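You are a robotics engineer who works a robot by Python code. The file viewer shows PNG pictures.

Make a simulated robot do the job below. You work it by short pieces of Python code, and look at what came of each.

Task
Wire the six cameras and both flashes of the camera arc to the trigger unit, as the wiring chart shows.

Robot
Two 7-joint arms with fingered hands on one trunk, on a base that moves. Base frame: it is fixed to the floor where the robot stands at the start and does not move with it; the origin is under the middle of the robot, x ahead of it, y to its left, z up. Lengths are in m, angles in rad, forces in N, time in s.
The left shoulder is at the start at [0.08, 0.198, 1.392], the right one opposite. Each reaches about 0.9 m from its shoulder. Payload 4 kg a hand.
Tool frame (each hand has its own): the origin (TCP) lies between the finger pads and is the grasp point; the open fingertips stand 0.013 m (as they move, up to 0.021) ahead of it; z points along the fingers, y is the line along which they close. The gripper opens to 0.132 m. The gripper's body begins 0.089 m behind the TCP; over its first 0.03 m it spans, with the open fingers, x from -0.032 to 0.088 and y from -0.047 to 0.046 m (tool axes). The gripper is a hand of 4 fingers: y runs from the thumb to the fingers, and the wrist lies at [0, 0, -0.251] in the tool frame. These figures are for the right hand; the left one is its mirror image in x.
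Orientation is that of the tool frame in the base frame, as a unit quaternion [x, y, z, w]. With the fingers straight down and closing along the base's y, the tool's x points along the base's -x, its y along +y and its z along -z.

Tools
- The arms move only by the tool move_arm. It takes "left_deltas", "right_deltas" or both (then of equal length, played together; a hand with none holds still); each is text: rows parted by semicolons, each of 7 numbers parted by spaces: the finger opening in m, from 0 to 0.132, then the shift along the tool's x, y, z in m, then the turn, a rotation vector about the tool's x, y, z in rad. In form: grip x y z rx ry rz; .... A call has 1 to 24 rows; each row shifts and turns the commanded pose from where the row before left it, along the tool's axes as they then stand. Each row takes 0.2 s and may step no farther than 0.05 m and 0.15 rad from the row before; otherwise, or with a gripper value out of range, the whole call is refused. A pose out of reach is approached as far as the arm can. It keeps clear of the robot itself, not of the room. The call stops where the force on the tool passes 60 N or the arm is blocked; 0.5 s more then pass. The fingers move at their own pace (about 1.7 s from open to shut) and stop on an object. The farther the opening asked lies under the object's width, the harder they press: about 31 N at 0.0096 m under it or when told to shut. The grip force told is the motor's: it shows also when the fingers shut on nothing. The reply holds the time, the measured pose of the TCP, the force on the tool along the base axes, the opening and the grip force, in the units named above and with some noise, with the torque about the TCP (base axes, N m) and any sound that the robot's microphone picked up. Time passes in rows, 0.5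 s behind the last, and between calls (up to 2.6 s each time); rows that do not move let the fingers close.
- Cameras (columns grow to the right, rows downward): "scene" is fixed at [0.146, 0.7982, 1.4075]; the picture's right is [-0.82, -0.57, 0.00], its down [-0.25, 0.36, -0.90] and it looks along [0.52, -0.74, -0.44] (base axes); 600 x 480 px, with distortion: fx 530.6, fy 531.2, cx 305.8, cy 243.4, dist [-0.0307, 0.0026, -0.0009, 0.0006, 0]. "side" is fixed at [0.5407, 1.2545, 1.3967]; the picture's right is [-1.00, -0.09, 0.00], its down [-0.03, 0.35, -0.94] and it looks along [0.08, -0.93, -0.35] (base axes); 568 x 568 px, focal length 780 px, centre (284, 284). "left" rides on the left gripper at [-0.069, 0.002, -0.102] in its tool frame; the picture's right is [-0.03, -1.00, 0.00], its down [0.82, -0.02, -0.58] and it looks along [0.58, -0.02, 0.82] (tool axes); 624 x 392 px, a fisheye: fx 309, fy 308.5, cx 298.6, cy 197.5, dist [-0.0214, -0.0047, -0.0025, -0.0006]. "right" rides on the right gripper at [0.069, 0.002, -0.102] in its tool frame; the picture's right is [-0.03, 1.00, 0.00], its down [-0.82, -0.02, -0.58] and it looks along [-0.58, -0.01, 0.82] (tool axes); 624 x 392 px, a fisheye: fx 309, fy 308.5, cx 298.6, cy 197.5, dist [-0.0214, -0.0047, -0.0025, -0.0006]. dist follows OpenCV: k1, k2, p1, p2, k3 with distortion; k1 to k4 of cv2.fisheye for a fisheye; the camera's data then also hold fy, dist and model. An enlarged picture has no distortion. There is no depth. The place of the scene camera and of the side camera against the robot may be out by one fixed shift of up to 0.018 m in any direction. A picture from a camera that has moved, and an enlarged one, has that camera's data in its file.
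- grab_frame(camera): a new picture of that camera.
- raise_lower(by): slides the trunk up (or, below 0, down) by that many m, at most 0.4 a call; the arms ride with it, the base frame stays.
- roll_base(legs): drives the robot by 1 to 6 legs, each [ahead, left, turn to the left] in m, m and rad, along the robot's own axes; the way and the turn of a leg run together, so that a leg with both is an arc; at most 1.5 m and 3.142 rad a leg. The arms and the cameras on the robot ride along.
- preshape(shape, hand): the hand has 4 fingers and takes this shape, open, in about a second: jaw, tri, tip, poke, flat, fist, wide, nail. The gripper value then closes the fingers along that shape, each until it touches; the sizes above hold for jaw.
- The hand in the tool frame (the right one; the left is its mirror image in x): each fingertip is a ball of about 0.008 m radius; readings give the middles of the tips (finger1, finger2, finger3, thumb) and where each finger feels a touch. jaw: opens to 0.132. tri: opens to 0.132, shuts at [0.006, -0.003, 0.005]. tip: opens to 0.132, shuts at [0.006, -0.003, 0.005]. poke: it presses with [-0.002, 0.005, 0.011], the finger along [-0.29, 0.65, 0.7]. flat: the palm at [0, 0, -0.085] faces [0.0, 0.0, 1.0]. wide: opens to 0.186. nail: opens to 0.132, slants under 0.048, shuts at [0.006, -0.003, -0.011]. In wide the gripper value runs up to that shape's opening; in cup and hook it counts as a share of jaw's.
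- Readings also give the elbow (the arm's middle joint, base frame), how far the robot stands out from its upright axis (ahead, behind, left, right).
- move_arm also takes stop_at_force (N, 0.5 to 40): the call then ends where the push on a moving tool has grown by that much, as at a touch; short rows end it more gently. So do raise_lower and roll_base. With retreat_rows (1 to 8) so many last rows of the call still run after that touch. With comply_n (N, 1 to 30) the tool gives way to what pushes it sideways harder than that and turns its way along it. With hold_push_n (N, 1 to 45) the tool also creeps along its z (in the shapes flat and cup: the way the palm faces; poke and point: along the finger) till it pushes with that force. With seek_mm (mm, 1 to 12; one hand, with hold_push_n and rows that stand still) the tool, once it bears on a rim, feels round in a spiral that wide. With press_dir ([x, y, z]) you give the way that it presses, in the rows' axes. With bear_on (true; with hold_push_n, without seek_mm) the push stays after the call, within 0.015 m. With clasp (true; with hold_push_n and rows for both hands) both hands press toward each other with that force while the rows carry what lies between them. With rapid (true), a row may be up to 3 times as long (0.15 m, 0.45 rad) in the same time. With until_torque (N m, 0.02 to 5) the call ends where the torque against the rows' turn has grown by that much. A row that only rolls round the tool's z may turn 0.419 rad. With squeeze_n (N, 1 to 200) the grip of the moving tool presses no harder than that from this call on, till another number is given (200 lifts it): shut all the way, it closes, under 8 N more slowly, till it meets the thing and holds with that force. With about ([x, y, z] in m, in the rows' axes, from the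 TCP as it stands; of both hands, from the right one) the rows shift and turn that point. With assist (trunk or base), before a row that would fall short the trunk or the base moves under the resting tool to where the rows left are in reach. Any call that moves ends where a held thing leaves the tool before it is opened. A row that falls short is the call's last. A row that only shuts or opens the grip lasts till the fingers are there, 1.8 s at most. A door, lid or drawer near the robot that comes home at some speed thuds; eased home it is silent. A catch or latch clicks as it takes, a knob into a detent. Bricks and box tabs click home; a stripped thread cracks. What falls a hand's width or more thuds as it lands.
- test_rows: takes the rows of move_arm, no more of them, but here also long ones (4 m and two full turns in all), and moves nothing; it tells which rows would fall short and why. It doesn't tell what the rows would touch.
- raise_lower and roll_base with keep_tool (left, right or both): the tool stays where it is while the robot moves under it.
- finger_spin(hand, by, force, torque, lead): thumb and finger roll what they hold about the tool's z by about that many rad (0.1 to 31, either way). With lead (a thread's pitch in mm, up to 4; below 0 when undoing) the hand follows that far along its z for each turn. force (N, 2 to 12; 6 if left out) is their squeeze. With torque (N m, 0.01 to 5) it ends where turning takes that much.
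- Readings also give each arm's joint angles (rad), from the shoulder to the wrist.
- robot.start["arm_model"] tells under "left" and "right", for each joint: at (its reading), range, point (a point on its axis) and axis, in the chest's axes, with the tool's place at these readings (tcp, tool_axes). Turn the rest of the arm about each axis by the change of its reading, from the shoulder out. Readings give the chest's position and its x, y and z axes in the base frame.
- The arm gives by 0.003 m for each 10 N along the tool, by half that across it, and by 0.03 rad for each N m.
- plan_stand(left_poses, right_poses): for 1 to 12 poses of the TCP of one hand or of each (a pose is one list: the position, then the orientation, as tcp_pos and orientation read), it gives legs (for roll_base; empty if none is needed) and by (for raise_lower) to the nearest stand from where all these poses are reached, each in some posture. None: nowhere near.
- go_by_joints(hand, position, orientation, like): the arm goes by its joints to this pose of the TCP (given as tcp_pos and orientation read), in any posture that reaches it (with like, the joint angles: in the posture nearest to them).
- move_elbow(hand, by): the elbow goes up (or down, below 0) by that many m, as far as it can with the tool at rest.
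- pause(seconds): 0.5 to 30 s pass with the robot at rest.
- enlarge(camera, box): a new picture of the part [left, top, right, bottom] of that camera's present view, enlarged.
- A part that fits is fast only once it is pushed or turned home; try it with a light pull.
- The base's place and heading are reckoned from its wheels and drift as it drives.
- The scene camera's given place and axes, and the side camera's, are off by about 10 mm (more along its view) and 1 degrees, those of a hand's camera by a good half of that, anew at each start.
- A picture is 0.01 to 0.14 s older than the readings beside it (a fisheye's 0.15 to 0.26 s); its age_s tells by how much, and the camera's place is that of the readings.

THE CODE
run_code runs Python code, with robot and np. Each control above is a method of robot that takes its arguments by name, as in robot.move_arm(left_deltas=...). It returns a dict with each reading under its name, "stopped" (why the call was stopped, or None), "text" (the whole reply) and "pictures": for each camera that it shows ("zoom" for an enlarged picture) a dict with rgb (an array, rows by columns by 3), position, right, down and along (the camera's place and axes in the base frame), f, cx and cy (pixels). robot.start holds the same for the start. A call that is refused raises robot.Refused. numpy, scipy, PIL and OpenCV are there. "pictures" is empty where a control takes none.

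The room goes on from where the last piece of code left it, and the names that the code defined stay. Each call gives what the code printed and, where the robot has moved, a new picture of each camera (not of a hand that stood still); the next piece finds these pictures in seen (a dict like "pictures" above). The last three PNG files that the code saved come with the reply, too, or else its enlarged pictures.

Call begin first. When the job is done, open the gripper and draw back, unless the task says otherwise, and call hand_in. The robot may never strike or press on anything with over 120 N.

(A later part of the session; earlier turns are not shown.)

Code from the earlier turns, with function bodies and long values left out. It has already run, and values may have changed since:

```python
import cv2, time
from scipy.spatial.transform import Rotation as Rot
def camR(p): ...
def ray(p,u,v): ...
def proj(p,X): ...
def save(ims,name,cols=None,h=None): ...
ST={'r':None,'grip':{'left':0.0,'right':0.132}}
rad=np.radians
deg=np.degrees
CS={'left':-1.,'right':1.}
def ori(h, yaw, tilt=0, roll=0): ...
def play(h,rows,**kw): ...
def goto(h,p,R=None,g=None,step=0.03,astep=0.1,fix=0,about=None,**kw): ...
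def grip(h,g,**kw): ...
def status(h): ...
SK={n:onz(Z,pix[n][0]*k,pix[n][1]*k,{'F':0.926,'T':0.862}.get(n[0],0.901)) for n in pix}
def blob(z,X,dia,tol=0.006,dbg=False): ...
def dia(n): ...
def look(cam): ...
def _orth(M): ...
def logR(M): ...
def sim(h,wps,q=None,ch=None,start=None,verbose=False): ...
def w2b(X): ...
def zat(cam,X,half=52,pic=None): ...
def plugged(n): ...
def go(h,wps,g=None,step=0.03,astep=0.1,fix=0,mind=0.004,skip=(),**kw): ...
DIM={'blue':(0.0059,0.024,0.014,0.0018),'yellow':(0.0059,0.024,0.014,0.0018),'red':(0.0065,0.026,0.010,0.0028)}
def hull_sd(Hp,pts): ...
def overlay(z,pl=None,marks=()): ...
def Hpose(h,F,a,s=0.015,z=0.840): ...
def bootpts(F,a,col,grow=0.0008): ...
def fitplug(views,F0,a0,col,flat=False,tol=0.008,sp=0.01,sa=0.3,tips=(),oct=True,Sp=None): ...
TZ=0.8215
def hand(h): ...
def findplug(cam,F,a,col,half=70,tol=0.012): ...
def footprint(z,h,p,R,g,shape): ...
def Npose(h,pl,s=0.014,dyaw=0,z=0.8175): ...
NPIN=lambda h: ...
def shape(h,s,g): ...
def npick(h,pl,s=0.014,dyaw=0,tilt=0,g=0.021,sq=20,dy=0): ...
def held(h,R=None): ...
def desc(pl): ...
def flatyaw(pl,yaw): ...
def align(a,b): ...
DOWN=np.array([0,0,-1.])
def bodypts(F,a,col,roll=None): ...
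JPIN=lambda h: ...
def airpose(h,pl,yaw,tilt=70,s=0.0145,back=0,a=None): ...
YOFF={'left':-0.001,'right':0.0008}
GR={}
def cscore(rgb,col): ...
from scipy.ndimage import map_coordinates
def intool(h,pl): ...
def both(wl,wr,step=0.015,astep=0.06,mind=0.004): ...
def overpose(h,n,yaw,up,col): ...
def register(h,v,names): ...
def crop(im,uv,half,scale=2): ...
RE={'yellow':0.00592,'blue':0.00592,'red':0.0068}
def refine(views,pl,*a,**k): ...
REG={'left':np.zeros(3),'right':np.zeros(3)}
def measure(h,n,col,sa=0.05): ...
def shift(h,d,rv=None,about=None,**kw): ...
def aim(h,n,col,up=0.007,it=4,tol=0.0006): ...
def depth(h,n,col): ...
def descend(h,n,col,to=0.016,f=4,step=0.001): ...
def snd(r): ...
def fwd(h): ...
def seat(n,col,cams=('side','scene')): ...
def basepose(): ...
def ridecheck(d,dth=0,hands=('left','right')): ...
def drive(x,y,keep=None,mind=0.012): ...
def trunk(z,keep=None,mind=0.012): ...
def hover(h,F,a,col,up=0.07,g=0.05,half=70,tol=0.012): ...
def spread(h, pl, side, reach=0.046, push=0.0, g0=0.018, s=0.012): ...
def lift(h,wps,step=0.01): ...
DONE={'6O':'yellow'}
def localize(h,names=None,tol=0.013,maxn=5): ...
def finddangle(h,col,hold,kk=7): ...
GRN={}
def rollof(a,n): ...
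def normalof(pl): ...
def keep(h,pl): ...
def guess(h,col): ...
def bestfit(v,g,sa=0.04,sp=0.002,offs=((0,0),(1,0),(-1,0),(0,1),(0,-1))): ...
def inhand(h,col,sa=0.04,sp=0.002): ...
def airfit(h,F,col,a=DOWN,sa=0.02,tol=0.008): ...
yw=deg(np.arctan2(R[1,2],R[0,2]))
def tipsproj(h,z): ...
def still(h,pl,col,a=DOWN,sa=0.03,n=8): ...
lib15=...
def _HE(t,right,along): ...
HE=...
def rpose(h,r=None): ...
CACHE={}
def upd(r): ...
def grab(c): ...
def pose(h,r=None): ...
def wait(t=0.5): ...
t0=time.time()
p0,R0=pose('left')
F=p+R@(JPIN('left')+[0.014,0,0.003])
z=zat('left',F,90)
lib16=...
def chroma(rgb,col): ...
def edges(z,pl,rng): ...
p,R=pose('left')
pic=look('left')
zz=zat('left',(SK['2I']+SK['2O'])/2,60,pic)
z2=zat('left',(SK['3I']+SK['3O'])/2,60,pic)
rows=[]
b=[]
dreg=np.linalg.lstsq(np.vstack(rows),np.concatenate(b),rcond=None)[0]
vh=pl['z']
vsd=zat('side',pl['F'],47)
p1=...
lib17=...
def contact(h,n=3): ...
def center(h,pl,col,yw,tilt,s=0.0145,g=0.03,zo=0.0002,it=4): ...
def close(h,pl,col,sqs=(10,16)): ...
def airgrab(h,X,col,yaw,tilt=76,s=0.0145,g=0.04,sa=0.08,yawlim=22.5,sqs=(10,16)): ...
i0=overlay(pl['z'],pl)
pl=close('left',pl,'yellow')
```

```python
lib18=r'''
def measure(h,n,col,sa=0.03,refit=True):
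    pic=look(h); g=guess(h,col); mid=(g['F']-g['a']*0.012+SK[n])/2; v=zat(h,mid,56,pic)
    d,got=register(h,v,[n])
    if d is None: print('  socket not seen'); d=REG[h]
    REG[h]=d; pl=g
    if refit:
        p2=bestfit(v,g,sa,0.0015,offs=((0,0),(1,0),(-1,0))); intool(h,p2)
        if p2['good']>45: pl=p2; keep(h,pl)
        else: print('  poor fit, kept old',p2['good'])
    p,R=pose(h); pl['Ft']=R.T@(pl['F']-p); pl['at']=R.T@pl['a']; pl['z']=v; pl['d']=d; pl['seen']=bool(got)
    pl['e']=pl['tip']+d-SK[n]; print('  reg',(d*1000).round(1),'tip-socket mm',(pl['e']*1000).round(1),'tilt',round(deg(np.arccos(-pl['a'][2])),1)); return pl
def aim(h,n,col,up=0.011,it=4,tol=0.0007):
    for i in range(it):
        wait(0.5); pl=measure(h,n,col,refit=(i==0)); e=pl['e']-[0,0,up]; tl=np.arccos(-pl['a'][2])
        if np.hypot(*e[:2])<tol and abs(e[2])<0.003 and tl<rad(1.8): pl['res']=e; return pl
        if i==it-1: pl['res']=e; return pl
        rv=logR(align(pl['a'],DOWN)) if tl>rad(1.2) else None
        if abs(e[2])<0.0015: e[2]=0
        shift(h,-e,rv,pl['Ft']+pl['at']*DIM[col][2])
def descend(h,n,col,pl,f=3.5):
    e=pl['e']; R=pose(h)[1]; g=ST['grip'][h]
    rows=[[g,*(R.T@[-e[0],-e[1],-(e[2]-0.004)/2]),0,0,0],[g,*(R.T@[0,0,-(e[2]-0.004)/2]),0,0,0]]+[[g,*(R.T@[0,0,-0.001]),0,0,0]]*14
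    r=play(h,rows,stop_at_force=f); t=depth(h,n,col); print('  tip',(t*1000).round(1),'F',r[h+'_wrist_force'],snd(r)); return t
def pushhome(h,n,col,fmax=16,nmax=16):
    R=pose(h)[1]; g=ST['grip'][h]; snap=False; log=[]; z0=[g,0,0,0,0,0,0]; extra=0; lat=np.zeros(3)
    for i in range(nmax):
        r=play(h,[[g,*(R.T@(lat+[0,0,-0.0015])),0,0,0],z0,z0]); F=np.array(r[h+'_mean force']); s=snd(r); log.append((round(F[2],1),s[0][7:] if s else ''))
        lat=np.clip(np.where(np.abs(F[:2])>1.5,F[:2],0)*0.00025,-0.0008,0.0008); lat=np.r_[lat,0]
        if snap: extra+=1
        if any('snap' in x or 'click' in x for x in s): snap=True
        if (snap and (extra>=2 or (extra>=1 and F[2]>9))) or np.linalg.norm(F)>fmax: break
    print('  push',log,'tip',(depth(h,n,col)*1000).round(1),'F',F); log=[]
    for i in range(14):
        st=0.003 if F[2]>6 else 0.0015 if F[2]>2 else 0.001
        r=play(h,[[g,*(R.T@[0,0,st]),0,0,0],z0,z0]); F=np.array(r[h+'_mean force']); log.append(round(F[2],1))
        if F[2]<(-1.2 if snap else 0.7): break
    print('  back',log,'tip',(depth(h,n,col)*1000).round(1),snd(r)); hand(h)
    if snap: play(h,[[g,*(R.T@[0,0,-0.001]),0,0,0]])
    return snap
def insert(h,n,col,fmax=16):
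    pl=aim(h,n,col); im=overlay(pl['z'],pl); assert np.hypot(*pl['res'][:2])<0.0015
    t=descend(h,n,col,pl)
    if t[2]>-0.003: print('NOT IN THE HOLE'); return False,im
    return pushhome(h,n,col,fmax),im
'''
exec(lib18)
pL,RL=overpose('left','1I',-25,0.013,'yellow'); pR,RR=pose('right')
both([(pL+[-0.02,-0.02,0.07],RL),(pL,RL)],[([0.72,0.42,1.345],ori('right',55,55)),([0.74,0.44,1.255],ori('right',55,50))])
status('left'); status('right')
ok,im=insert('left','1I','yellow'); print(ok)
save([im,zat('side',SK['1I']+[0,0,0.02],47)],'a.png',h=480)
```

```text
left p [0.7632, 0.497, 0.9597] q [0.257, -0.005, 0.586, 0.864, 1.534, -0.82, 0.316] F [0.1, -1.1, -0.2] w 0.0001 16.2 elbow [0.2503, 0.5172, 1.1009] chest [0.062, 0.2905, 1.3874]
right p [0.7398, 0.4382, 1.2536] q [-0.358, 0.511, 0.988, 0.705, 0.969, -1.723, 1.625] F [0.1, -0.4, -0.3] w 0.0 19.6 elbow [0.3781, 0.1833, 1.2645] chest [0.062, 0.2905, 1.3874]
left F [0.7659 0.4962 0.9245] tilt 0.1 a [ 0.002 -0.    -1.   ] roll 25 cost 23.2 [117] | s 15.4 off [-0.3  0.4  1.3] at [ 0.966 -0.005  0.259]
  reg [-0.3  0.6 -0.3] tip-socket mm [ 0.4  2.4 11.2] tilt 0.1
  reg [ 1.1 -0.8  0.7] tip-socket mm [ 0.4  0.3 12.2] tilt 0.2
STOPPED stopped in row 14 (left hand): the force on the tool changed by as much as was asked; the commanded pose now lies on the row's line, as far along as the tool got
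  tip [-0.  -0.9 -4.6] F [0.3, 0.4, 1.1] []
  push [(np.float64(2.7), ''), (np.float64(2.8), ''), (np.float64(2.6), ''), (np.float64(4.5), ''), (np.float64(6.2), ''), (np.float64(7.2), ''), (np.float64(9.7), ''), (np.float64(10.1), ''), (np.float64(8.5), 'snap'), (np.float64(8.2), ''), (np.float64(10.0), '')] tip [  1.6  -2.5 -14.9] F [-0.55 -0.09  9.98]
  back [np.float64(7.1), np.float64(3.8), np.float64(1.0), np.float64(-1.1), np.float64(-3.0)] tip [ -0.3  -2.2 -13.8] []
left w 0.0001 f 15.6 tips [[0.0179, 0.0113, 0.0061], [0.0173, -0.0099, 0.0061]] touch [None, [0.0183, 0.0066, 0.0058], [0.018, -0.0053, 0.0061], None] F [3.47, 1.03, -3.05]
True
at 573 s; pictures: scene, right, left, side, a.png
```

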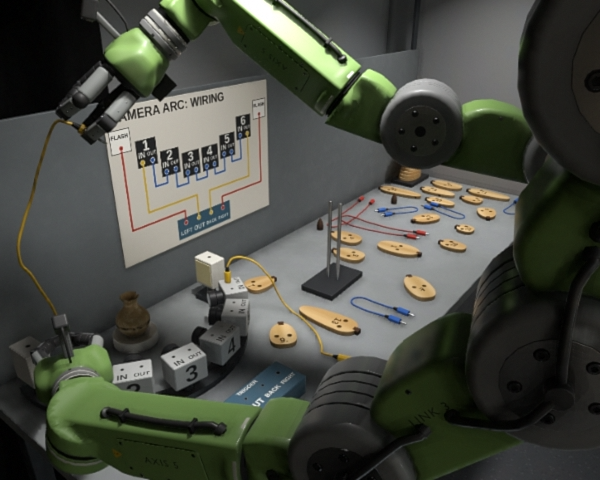

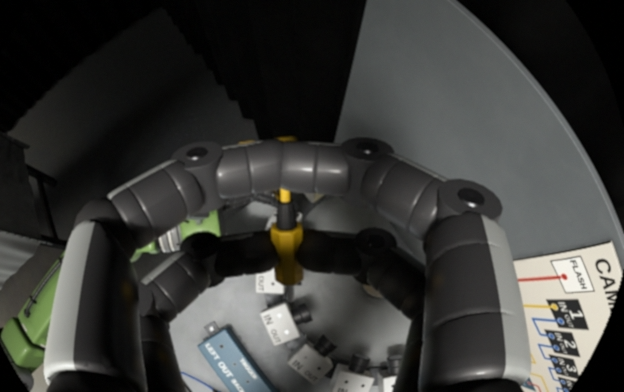

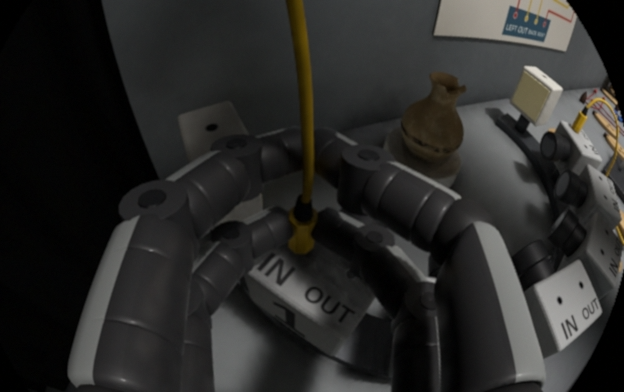

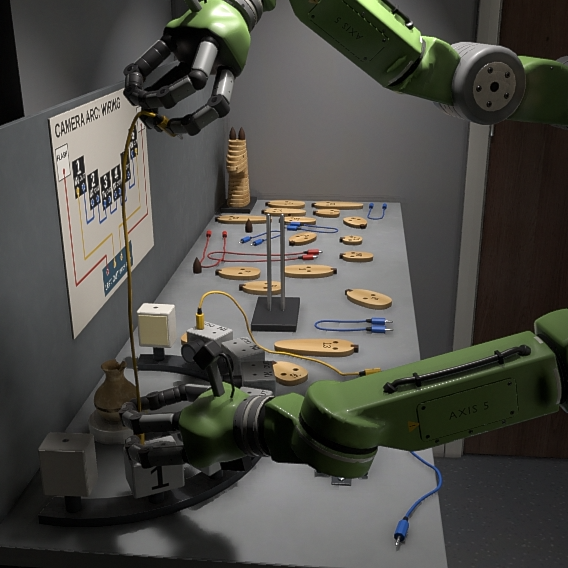

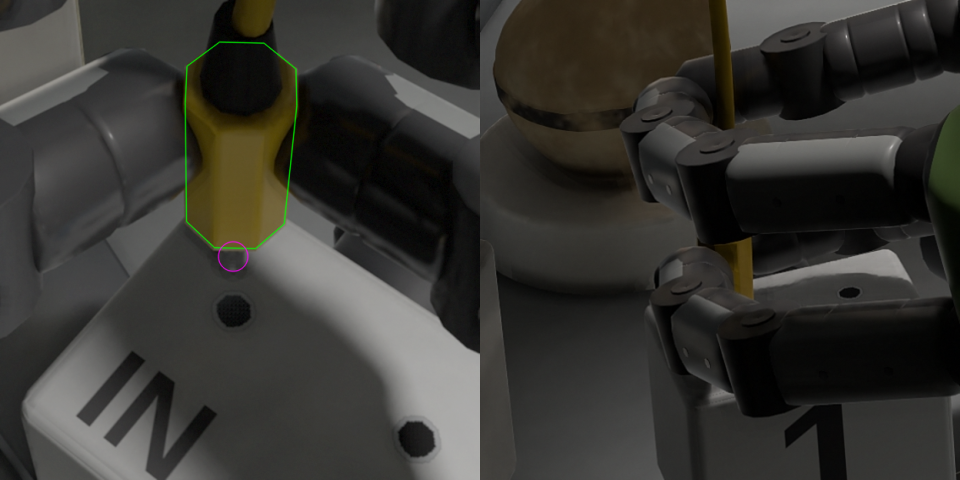

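```python
def release(h,n,col,g1=0.019,g2=0.035,back=0.055,up=0.012):
    grip(h,g1); f=fwd(h); shift(h,-0.014*f+[0,0,0.004],step=0.005)
    if g2>g1: grip(h,g2)
    r=shift(h,-(back-0.014)*f+[0,0,up],step=0.008); print('  released',r[h+'_wrist_force'],snd(r)); plugged(n); DONE[n]=col
release('left','1I','yellow')
go('left',[([0.64,0.62,1.02],ori('left',-15,70)),([0.52,0.78,1.10],ori('left',10,55))])
i0=seat('1I','yellow',('side',))[0]
drive(0.08,0.38,keep='right'); trunk(1.29,keep='right'); status('left'); status('right')
wps=[([0.70,0.53,1.14],ori('right',50,28)),([0.63,0.555,1.02],ori('right',25,12))]
print(sim('right',wps,verbose=True)[:2])
go('right',wps,step=0.012,astep=0.05); hand('right')
save([i0,zat('side',[0.7,0.52,0.92],130)],'a.png',h=520)
```

```text
released [0.0, 0.0, 0.5] []
base [0.0813, 0.3764, 0.016] None
chest [0.0847, 0.3774, 1.3006] None
left p [0.5434, 0.8671, 1.0039] q [0.948, -0.634, 1.213, 1.452, 1.098, -1.548, 1.314] F [-1.3, -0.2, -0.2] w 0.035 0.1 elbow [0.1737, 0.5897, 1.0465] chest [0.0847, 0.3774, 1.3006]
right p [0.7391, 0.4333, 1.2551] q [-0.19, 0.496, 1.223, 0.698, 1.255, -2.07, 1.791] F [-0.5, -0.3, 0.5] w 0.0 19.8 elbow [0.4034, 0.2278, 1.2133] chest [0.0847, 0.3774, 1.3006]
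   0.0 [-0.5   0.59  1.09  0.5   0.91 -2.13  2.01]
   0.0 [-0.68  0.5   1.07  0.37  0.7  -2.16  2.57]
(np.float64(0.0), np.float64(0.09))
right w 0.0 f 19.5 tips [[-0.0193, 0.0101, -0.0118], [-0.0182, -0.0108, -0.0127]] touch [None, [-0.0183, 0.0046, -0.0125], [-0.018, -0.0057, -0.0113], None] F [0.7, -0.1, -0.6]
at 597 s; pictures: scene, right, left, side, a.png
```

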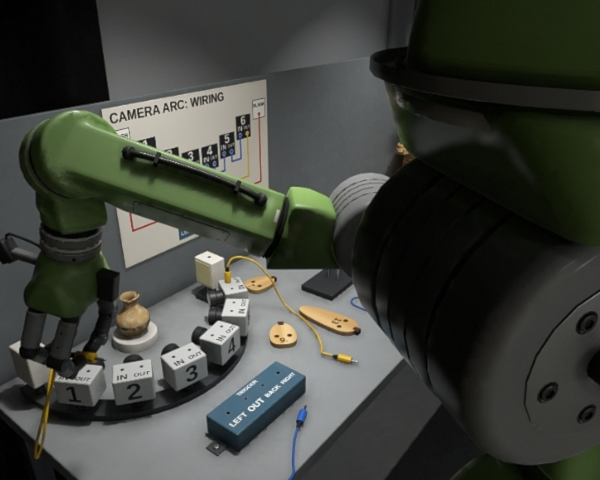

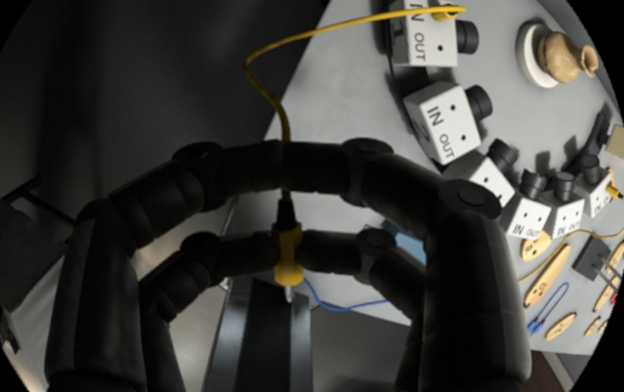

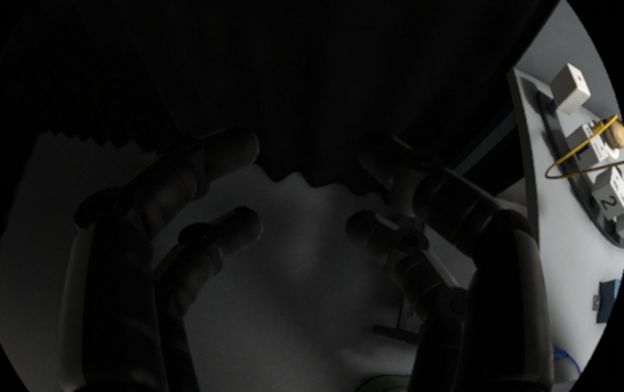

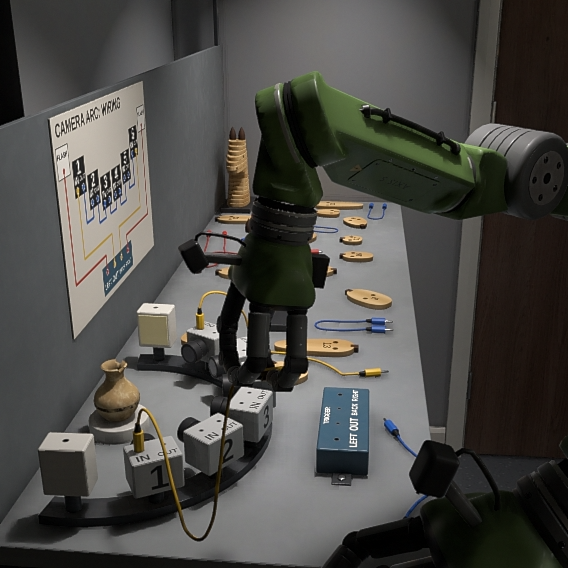

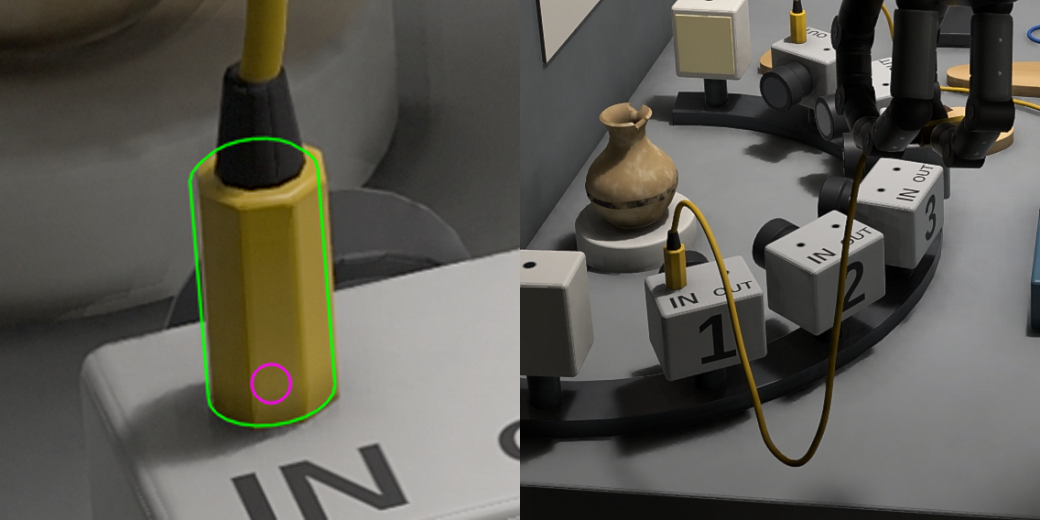

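```python
R_=ori('right',5,3)
go('right',[([0.58,0.47,1.0],ori('right',15,8)),([0.545,0.47,0.92],R_),([0.555,0.495,0.86],R_)],step=0.01); hand('right')
save([zat('side',[0.66,0.52,0.87],120),zat('scene',[0.66,0.52,0.87],110)],'a.png',h=520)
```

```text
off target right [0.0044 0.0051]
right w 0.0 f 19.7 tips [[-0.0193, 0.0101, -0.0118], [-0.0182, -0.0108, -0.0127]] touch [None, [-0.0183, 0.0045, -0.0118], [-0.0177, -0.0064, -0.0124], None] F [0.0, 0.1, -0.4]
at 603 s; pictures: scene, right, side, a.png
```

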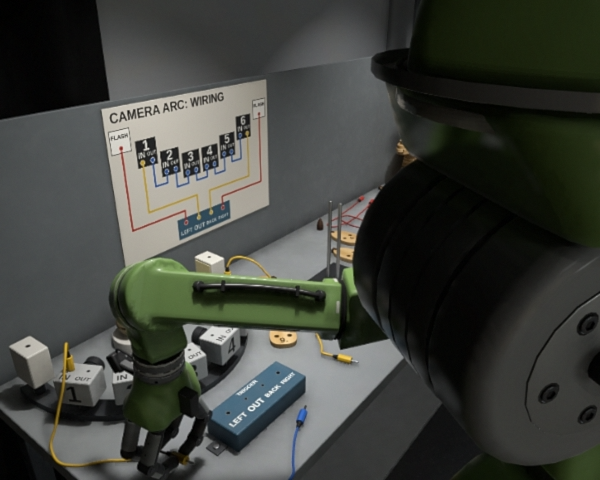

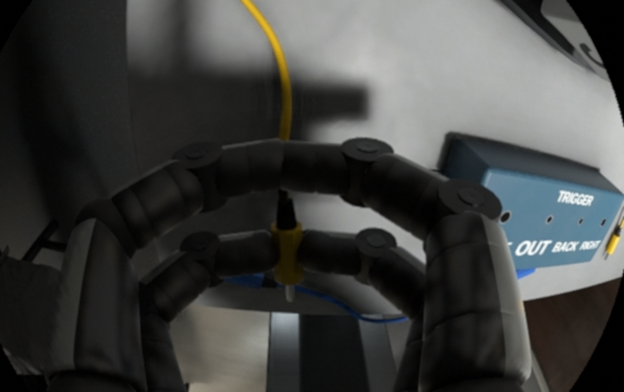

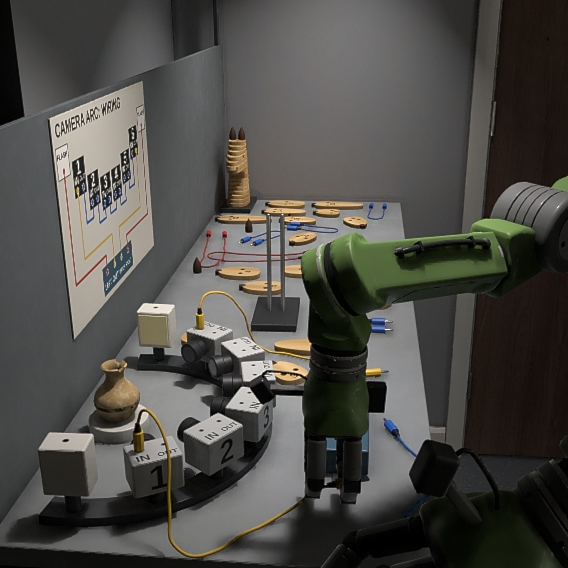

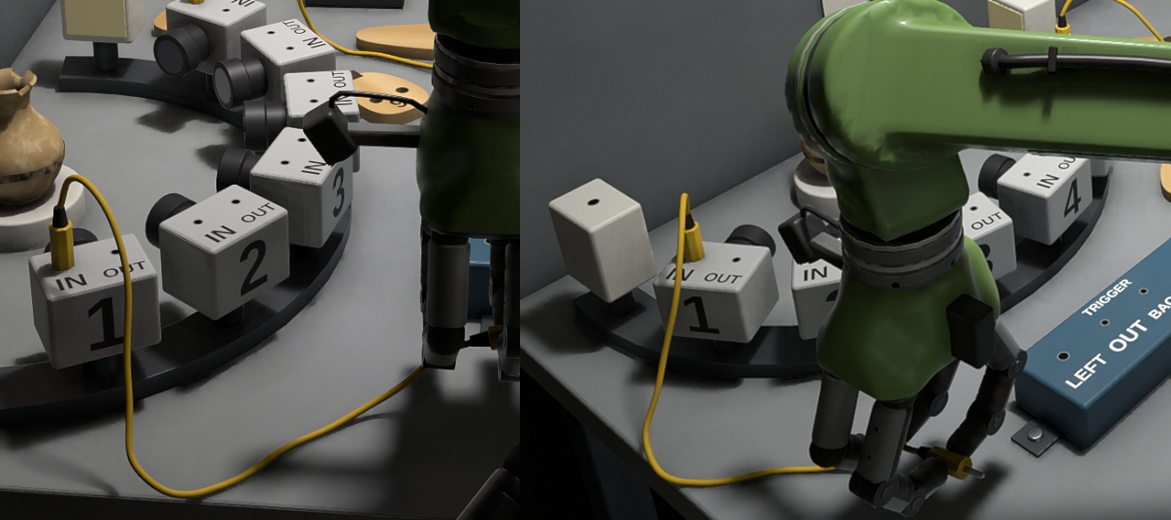

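```python
go('right',[([0.578,0.50,0.835],R_)],step=0.008)
goto('right',[0.578,0.50,0.815],R_,step=0.002,stop_at_force=2); print(pose('right')[0])
grip('right',0.024); shift('right',[0,0,0.07],step=0.01); shape('right','jaw',0.06); wait(0.5)
Y2end=findplug('right',np.array([0.546,0.497,TZ+0.00555]),np.array([-1.,-0.1,0]),'yellow',half=150)
pg,Rg=Npose('right',Y2end)
save([footprint(Y2end['z'],'right',pg,Rg,0.021,'nail')],'a.png')
```

```text
STOPPED stopped in row 12 (right hand): the force on the tool changed by as much as was asked; the commanded pose now lies on the row's line, as far along as the tool got
[0.5804 0.4997 0.8174]
plug [0.5462 0.4942 0.8271] 26.3 cost 12.2 [149]
at 614 s; pictures: scene, right, side, a.png
```

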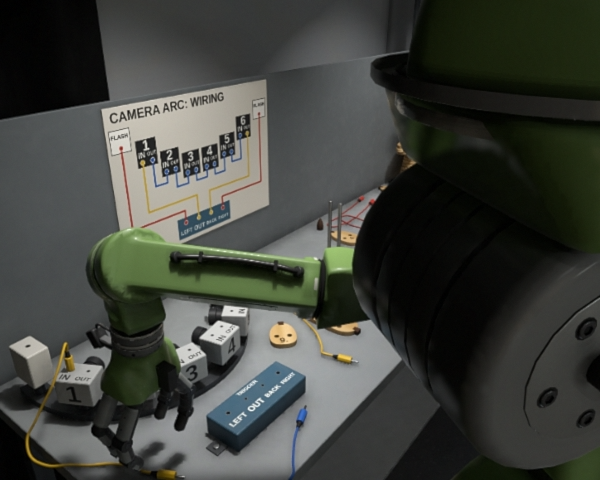

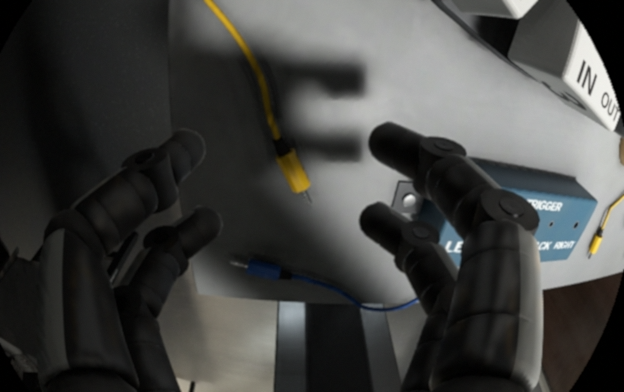

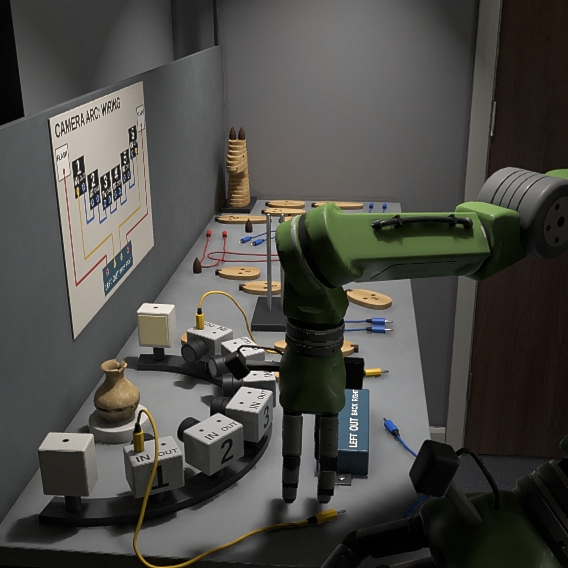

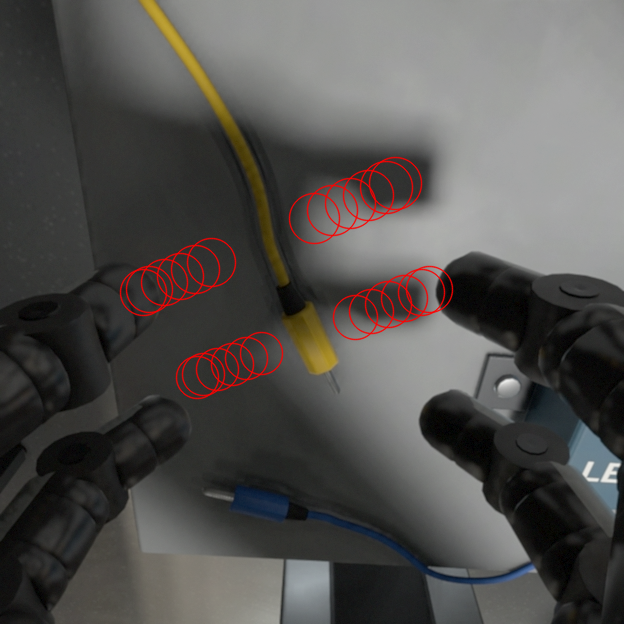

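```python
go('right',[([0.60,0.42,1.05],ori('right',25,25)),([0.62,0.28,1.10],ori('right',45,60))],g=0.035); wait(0.5)
localize('right')
p,R=pose('right'); z=zat('right',p+R@[-0.015,0,0.005],110); YOFF['right']=0; i0=tipsproj('right',z)
trunk(1.38); drive(0.02,0.30); status('left'); status('right')
F=w2b([0.4765,0.5365,TZ+0.00555]); a=np.array([0.18,0.98,0]); pg,Rg=Hpose('left',F,a)
go('left',[([0.50,0.62,1.06],ori('left',-50,25)),(pg+[0,0,0.13],Rg)],g=0.05)
pl=hover('left',F,a,'blue',half=120)
pg,Rg=Npose('left',pl); save([i0,footprint(pl['z'],'left',pg,Rg,0.021,'nail')],'a.png')
```

```text
off target right [0.0061 0.0049]
localize ['2O', '3I', '3O', '1O', '2I'] shift mm [-0.9  0.4  0. ] rot 0.34 res 0.61 total rot 0.59
chest [0.0828, 0.376, 1.3792] None
base [0.0229, 0.2969, 0.014] None
left p [0.4804, 0.7874, 1.1144] q [0.944, -0.726, 1.433, 1.346, 1.1, -1.567, 1.335] F [-0.2, 0.0, -0.7] w 0.035 0.1 elbow [0.1168, 0.5153, 1.149] chest [0.0217, 0.2964, 1.3785]
right p [0.5563, 0.1988, 1.2147] q [0.194, -0.569, 1.415, 1.497, 1.4, -1.899, 1.55] F [0.3, 0.7, 0.1] w 0.0355 0.0 elbow [0.1622, 0.0907, 1.1541] chest [0.0217, 0.2964, 1.3785]
off target left [0.0047 0.0058]
off target left [0.0042 0.0033]
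plug [0.476  0.5294 0.827 ] -106.2 cost 11.0 [191]
at 628 s; pictures: scene, right, left, side, a.png
```

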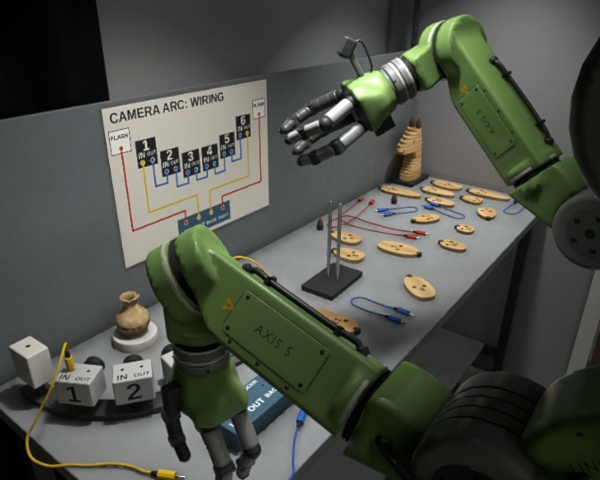

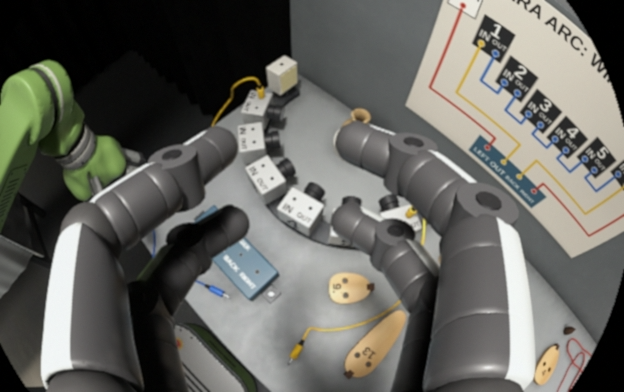

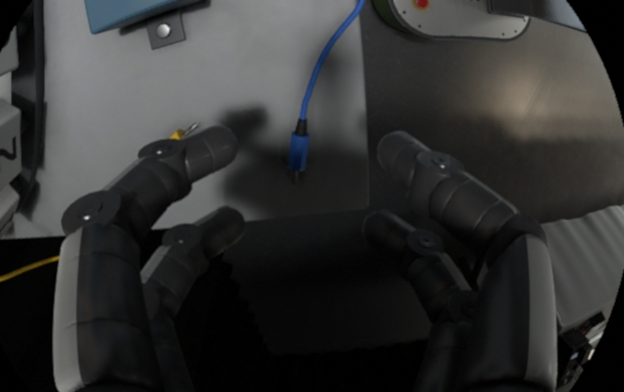

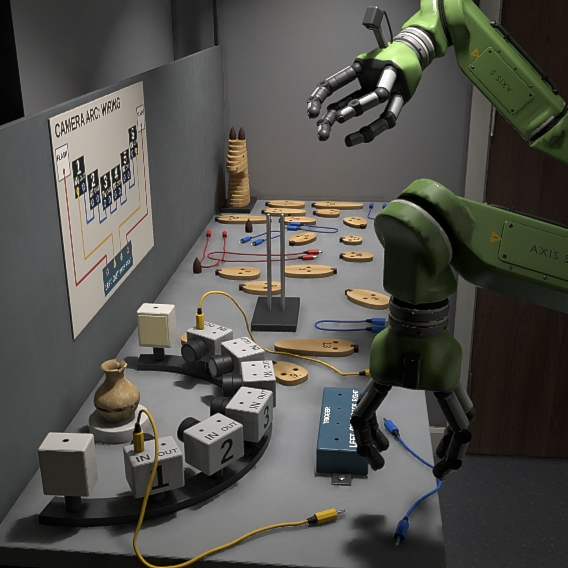

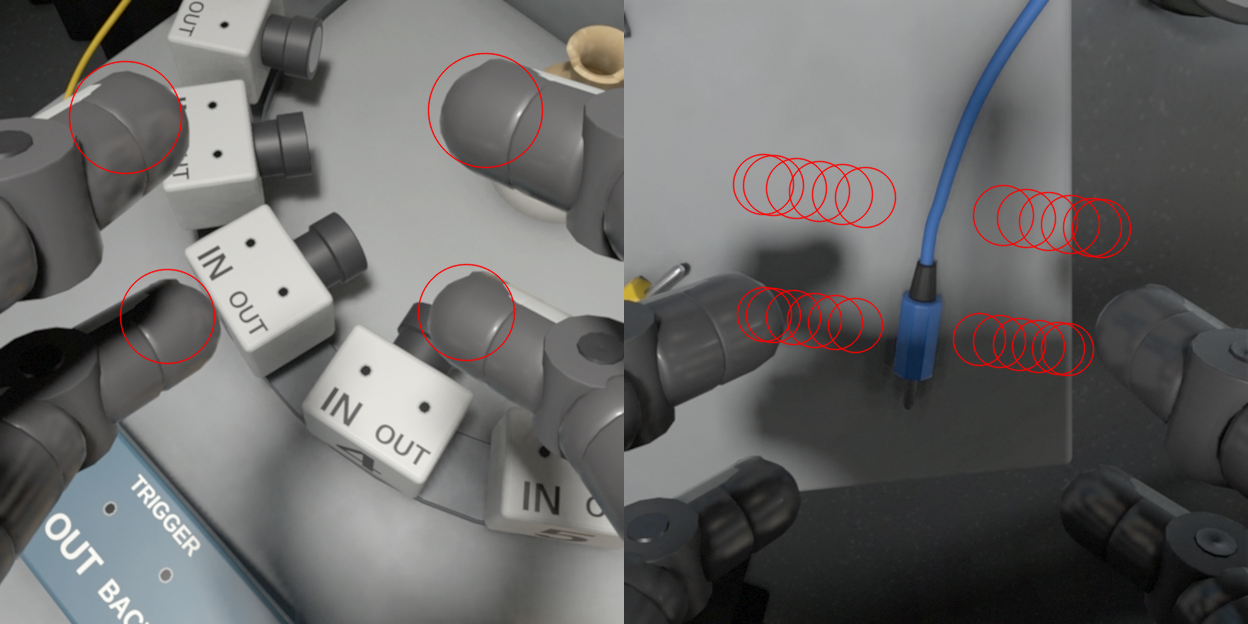

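```python
HE['right']=(HE['right'][0]-np.array([-0.0008,0.0013,-0.0006]),HE['right'][1]); YOFF['right']=0; CACHE.clear()
def nailinit(h,pl,s=0.014,tilt=0):
    at=np.array([-CS[h]*np.cos(rad(tilt)),0,-np.sin(rad(tilt))]); GR[h]=(NPIN(h)+[0,YOFF[h],0.0005]+at*s,at); GRN[h]=np.array([0,1.,0])
    wait(0.5); g=guess(h,pl['col']); v=zat(h,g['F'],52); p2=fitplug([v],g['F'],g['a'],pl['col'],sa=0.05,tol=0.004,sp=0.002); p2['roll']=g['roll']
    p2=bestfit(v,p2,0.06,0.003); p2['z']=v; intool(h,p2); print('   good',p2['good']); keep(h,p2); return overlay(v,p2)
npick('left',pl,0.0145,0,1); i0=nailinit('left',pl,0.0145,1)
lift('left',[([0.485,0.47,0.95],ori('left',-100,3)),([0.50,0.40,1.08],ori('left',-75,20)),([0.58,0.40,1.20],ori('left',-50,35)),([0.67,0.42,1.25],ori('left',-45,40))])
go('right',[([0.63,0.28,1.09],ori('right',45,74))],g=0.06); wait(3); status('left'); status('right')
X=finddangle('right','blue',np.array([0.69,0.39,1.05]))
save([i0],'a.png',h=480)
```

```text
at [0.4678 0.5    0.8246] want [0.4669 0.4981 0.8178]
down [0.4688 0.4996 0.8167] [0.7, -0.2, 3.1] [None, [0.0204, 0.0152, -0.0029], [0.0212, -0.0159, -0.0027], None]
left w 0.0024 f 4.7 tips [[0.018, 0.0121, -0.0106], [0.0178, -0.0126, -0.0108]] touch [[-0.0181, 0.0057, -0.0033], [0.0192, 0.006, -0.0097], [0.0177, -0.0064, -0.0105], [-0.019, -0.0082, -0.0029]] F [0.42, -0.1, 3.55]
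left w 0.002 f 4.5 tips [[0.018, 0.0121, -0.0106], [0.0178, -0.0126, -0.0108]] touch [None, [0.0185, 0.007, -0.0107], [0.0174, -0.0054, -0.0105], None] F [0.1, 0.0, -0.1]
left w 0.0011 f 19.7 tips [[0.0174, 0.011, -0.0117], [0.0181, -0.0101, -0.0135]] touch [None, [0.0184, 0.0066, -0.0128], [0.0182, -0.0052, -0.0128], None] F [-0.23, -0.09, -0.01]
left F [0.4772 0.5265 0.851 ] tilt 92.4 a [0.297 0.954 0.041] roll 0 cost 20.7 [114] | s 11.6 off [-0.  -0.  -0.9] at [ 0.998  0.013 -0.057]
   good 101
STOPPED stopped in row 1 (left hand): the held thing left the tool; the commanded pose is now the measured one
Traceback (most recent call last):
  File "code79", line 8, in <module>
    lift('left',[([0.485,0.47,0.95],ori('left',-100,3)),([0.50,0.40,1.08],ori('left',-75,20)),([0.58,0.40,1.20],ori('left',-50,35)),([0.67,0.42,1.25],ori('left',-45,40))])
    ~~~~^^^^^^^^^^^^^^^^^^^^^^^^^^^^^^^^^^^^^^^^^^^^^^^^^^^^^^^^^^^^^^^^^^^^^^^^^^^^^^^^^^^^^^^^^^^^^^^^^^^^^^^^^^^^^^^^^^^^^^^^^^^^^^^^^^^^^^^^^^^^^^^^^^^^^^^^^^^^^^^^^^^
  File "code64", line 6, in lift
    go(h,[wp],step=step,astep=0.06)
    ~~^^^^^^^^^^^^^^^^^^^^^^^^^^^^^
RuntimeError: stopped in row 1 (left hand): the held thing left the tool; the commanded pose is now the measured one
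at 651 s; pictures: scene, left, side, 1075_zoom.png
```

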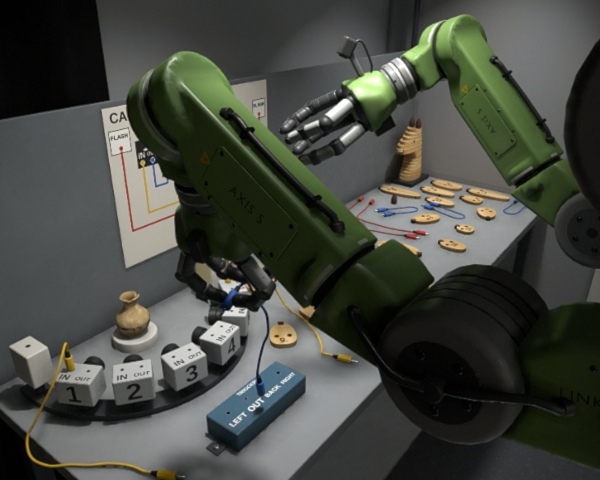

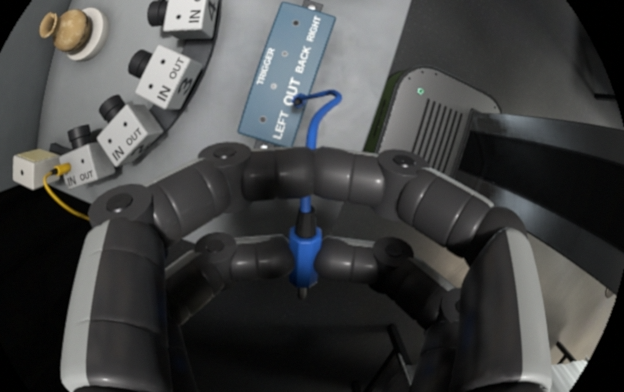

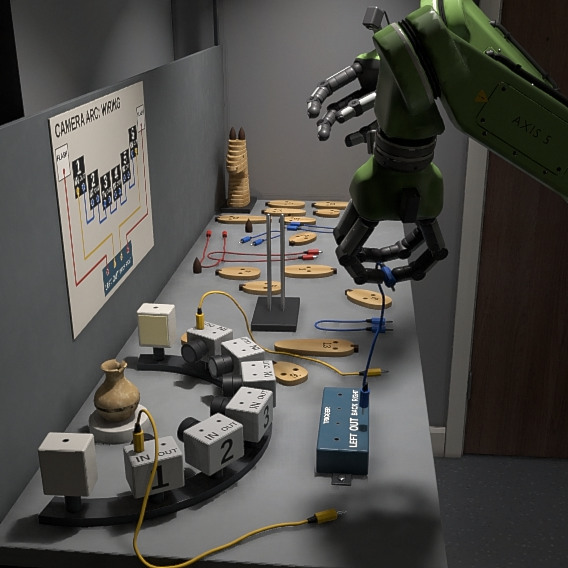

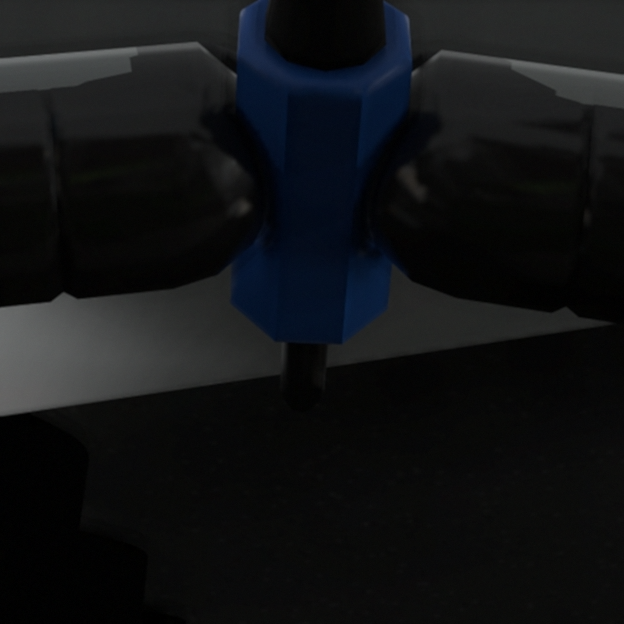

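```python
wait(0.5); hand('left'); print(ST['r']['left_fingertips'])
pl=inhand('left','blue'); keep('left',pl); i0=overlay(pl['z'],pl)
lift('left',[([0.58,0.40,1.20],ori('left',-50,35)),([0.67,0.42,1.25],ori('left',-45,40))])
go('right',[([0.63,0.28,1.09],ori('right',45,74))],g=0.06); wait(3); status('left'); status('right')
X=finddangle('right','blue',np.array([0.69,0.39,1.05]))
save([i0],'a.png',h=480)
```

```text
left w 0.0006 f 19.8 tips [[0.0174, 0.011, -0.0117], [0.0179, -0.0108, -0.0129]] touch [None, [0.018, 0.0059, -0.0123], [0.0176, -0.0061, -0.0128], None] F [-0.08, -0.13, 0.07]
[[-0.018, 0.003, -0.0114], [0.0174, 0.011, -0.0117], [0.0179, -0.0108, -0.0129], [-0.0184, -0.0059, -0.0119]]
left F [0.4917 0.4321 1.0823] tilt 74.4 a [-0.24   0.933 -0.269] roll 44 cost 33.3 [119] | s 11.5 off [-0.1 -0.  -1. ] at [ 0.998  0.01  -0.07 ]
   good 91
left w 0.0006 f 20.2 tips [[0.0174, 0.011, -0.0117], [0.0179, -0.0108, -0.0129]] touch [None, [0.0176, 0.0059, -0.0119], [0.0179, -0.0054, -0.0129], None] F [-0.6, 0.0, -0.1]
left p [0.6685, 0.4198, 1.2502] q [0.066, 0.3, 1.349, 0.726, 1.384, -2.314, 1.838] F [-0.2, -0.1, 0.1] w 0.0006 19.4 elbow [0.3138, 0.5142, 1.2481] chest [0.0259, 0.2984, 1.362]
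right p [0.6259, 0.278, 1.0896] q [-0.002, -0.504, 1.131, 1.265, 1.253, -1.126, 0.944] F [-0.7, 0.1, -0.4] w 0.06 0.0 elbow [0.1508, 0.1032, 1.1001] chest [0.0259, 0.2984, 1.362]
dangle (np.float64(0.047), array([0.674, 0.367, 1.088]), array([240.8,  75. ]), 670)
at 665 s; pictures: scene, right, left, side, a.png
```

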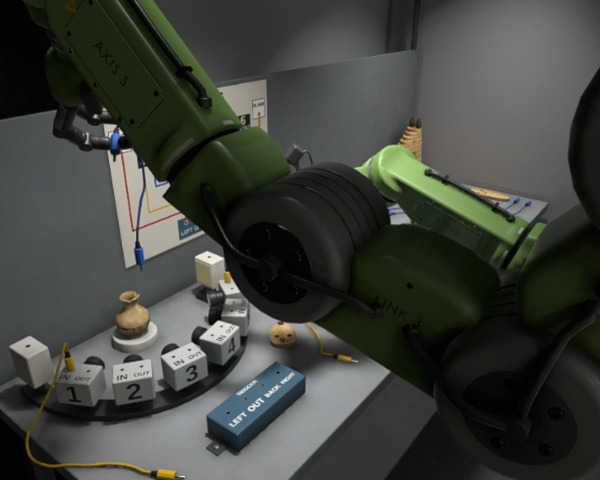

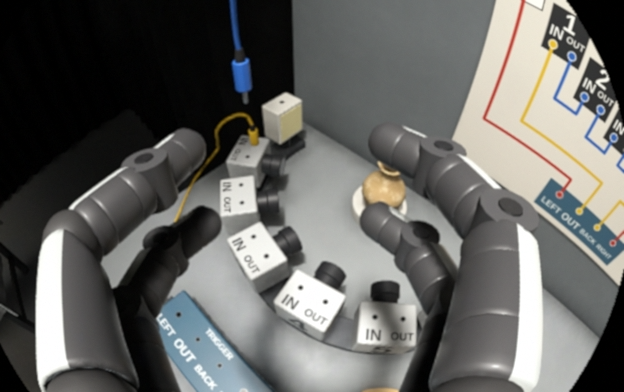

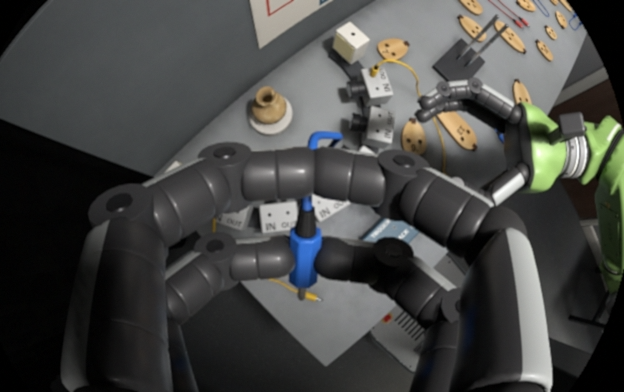

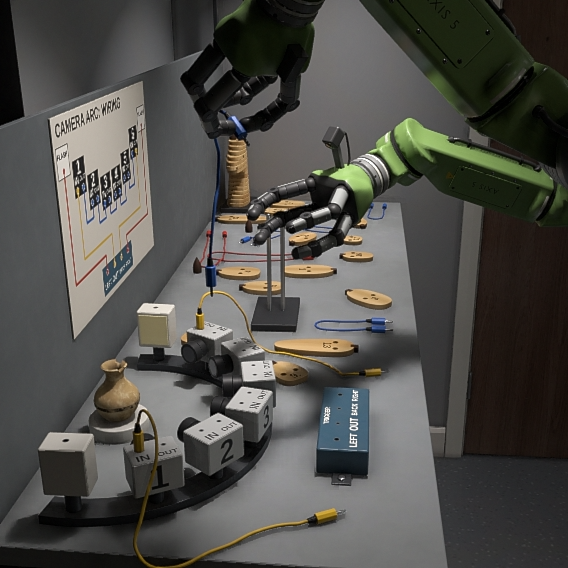

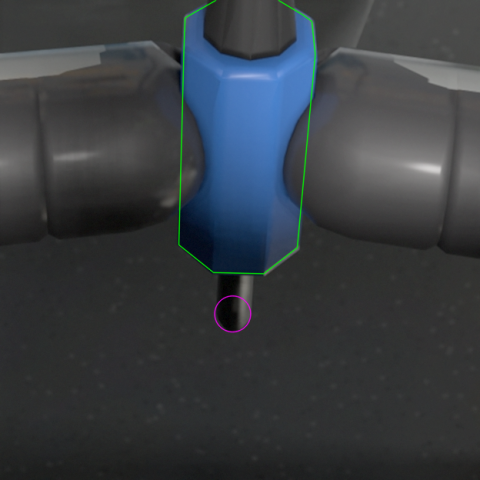

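```python
ims=airgrab('right',X,'blue',45,tilt=74)
save(ims,'a.png',h=480)
```

```text
right F [0.692  0.3933 1.06  ] tilt 0.6 a [-0.007  0.009 -1.   ] roll 5 cost 16.3 [189] | s 11.0 off [ 36.  -36.7 122.8] at [-0.96  -0.012  0.278]
yaw 40.3
off target right [0.0056 0.0087]
right F [0.6952 0.3947 1.0582] tilt 0.8 a [ 0.006  0.012 -1.   ] roll 2 cost 2.4 [156] | s 16.9 off [ 5.5  1.7 18.3] at [-0.958  0.001  0.286]
right F [0.6964 0.3948 1.058 ] tilt 0.8 a [ 0.007  0.013 -1.   ] roll 1 cost 1.5 [148] | s 15.0 off [-0.1  0.6 -0.4] at [-0.961  0.006  0.277]
  tips [[-18.2, 11.8, 5.4], [-18.4, -10.7, 6.2]] touch-tip [[-0.1, -5.3, 1.7], [0.7, 4.2, 0.8]] f 5.5
  tips [[-17.9, 10.7, 5.8], [-18.0, -9.9, 5.8]] touch-tip [[0.1, -4.2, 1.4], [0.0, 3.9, 2.1]] f 9.6
Traceback (most recent call last):
  File "code81", line 2, in <module>
    ims=airgrab('right',X,'blue',45,tilt=74)
AssertionError: off the flats
at 676 s; pictures: scene, right, side, 1103_zoom.png, 1109_zoom.png, 1114_zoom.png
```

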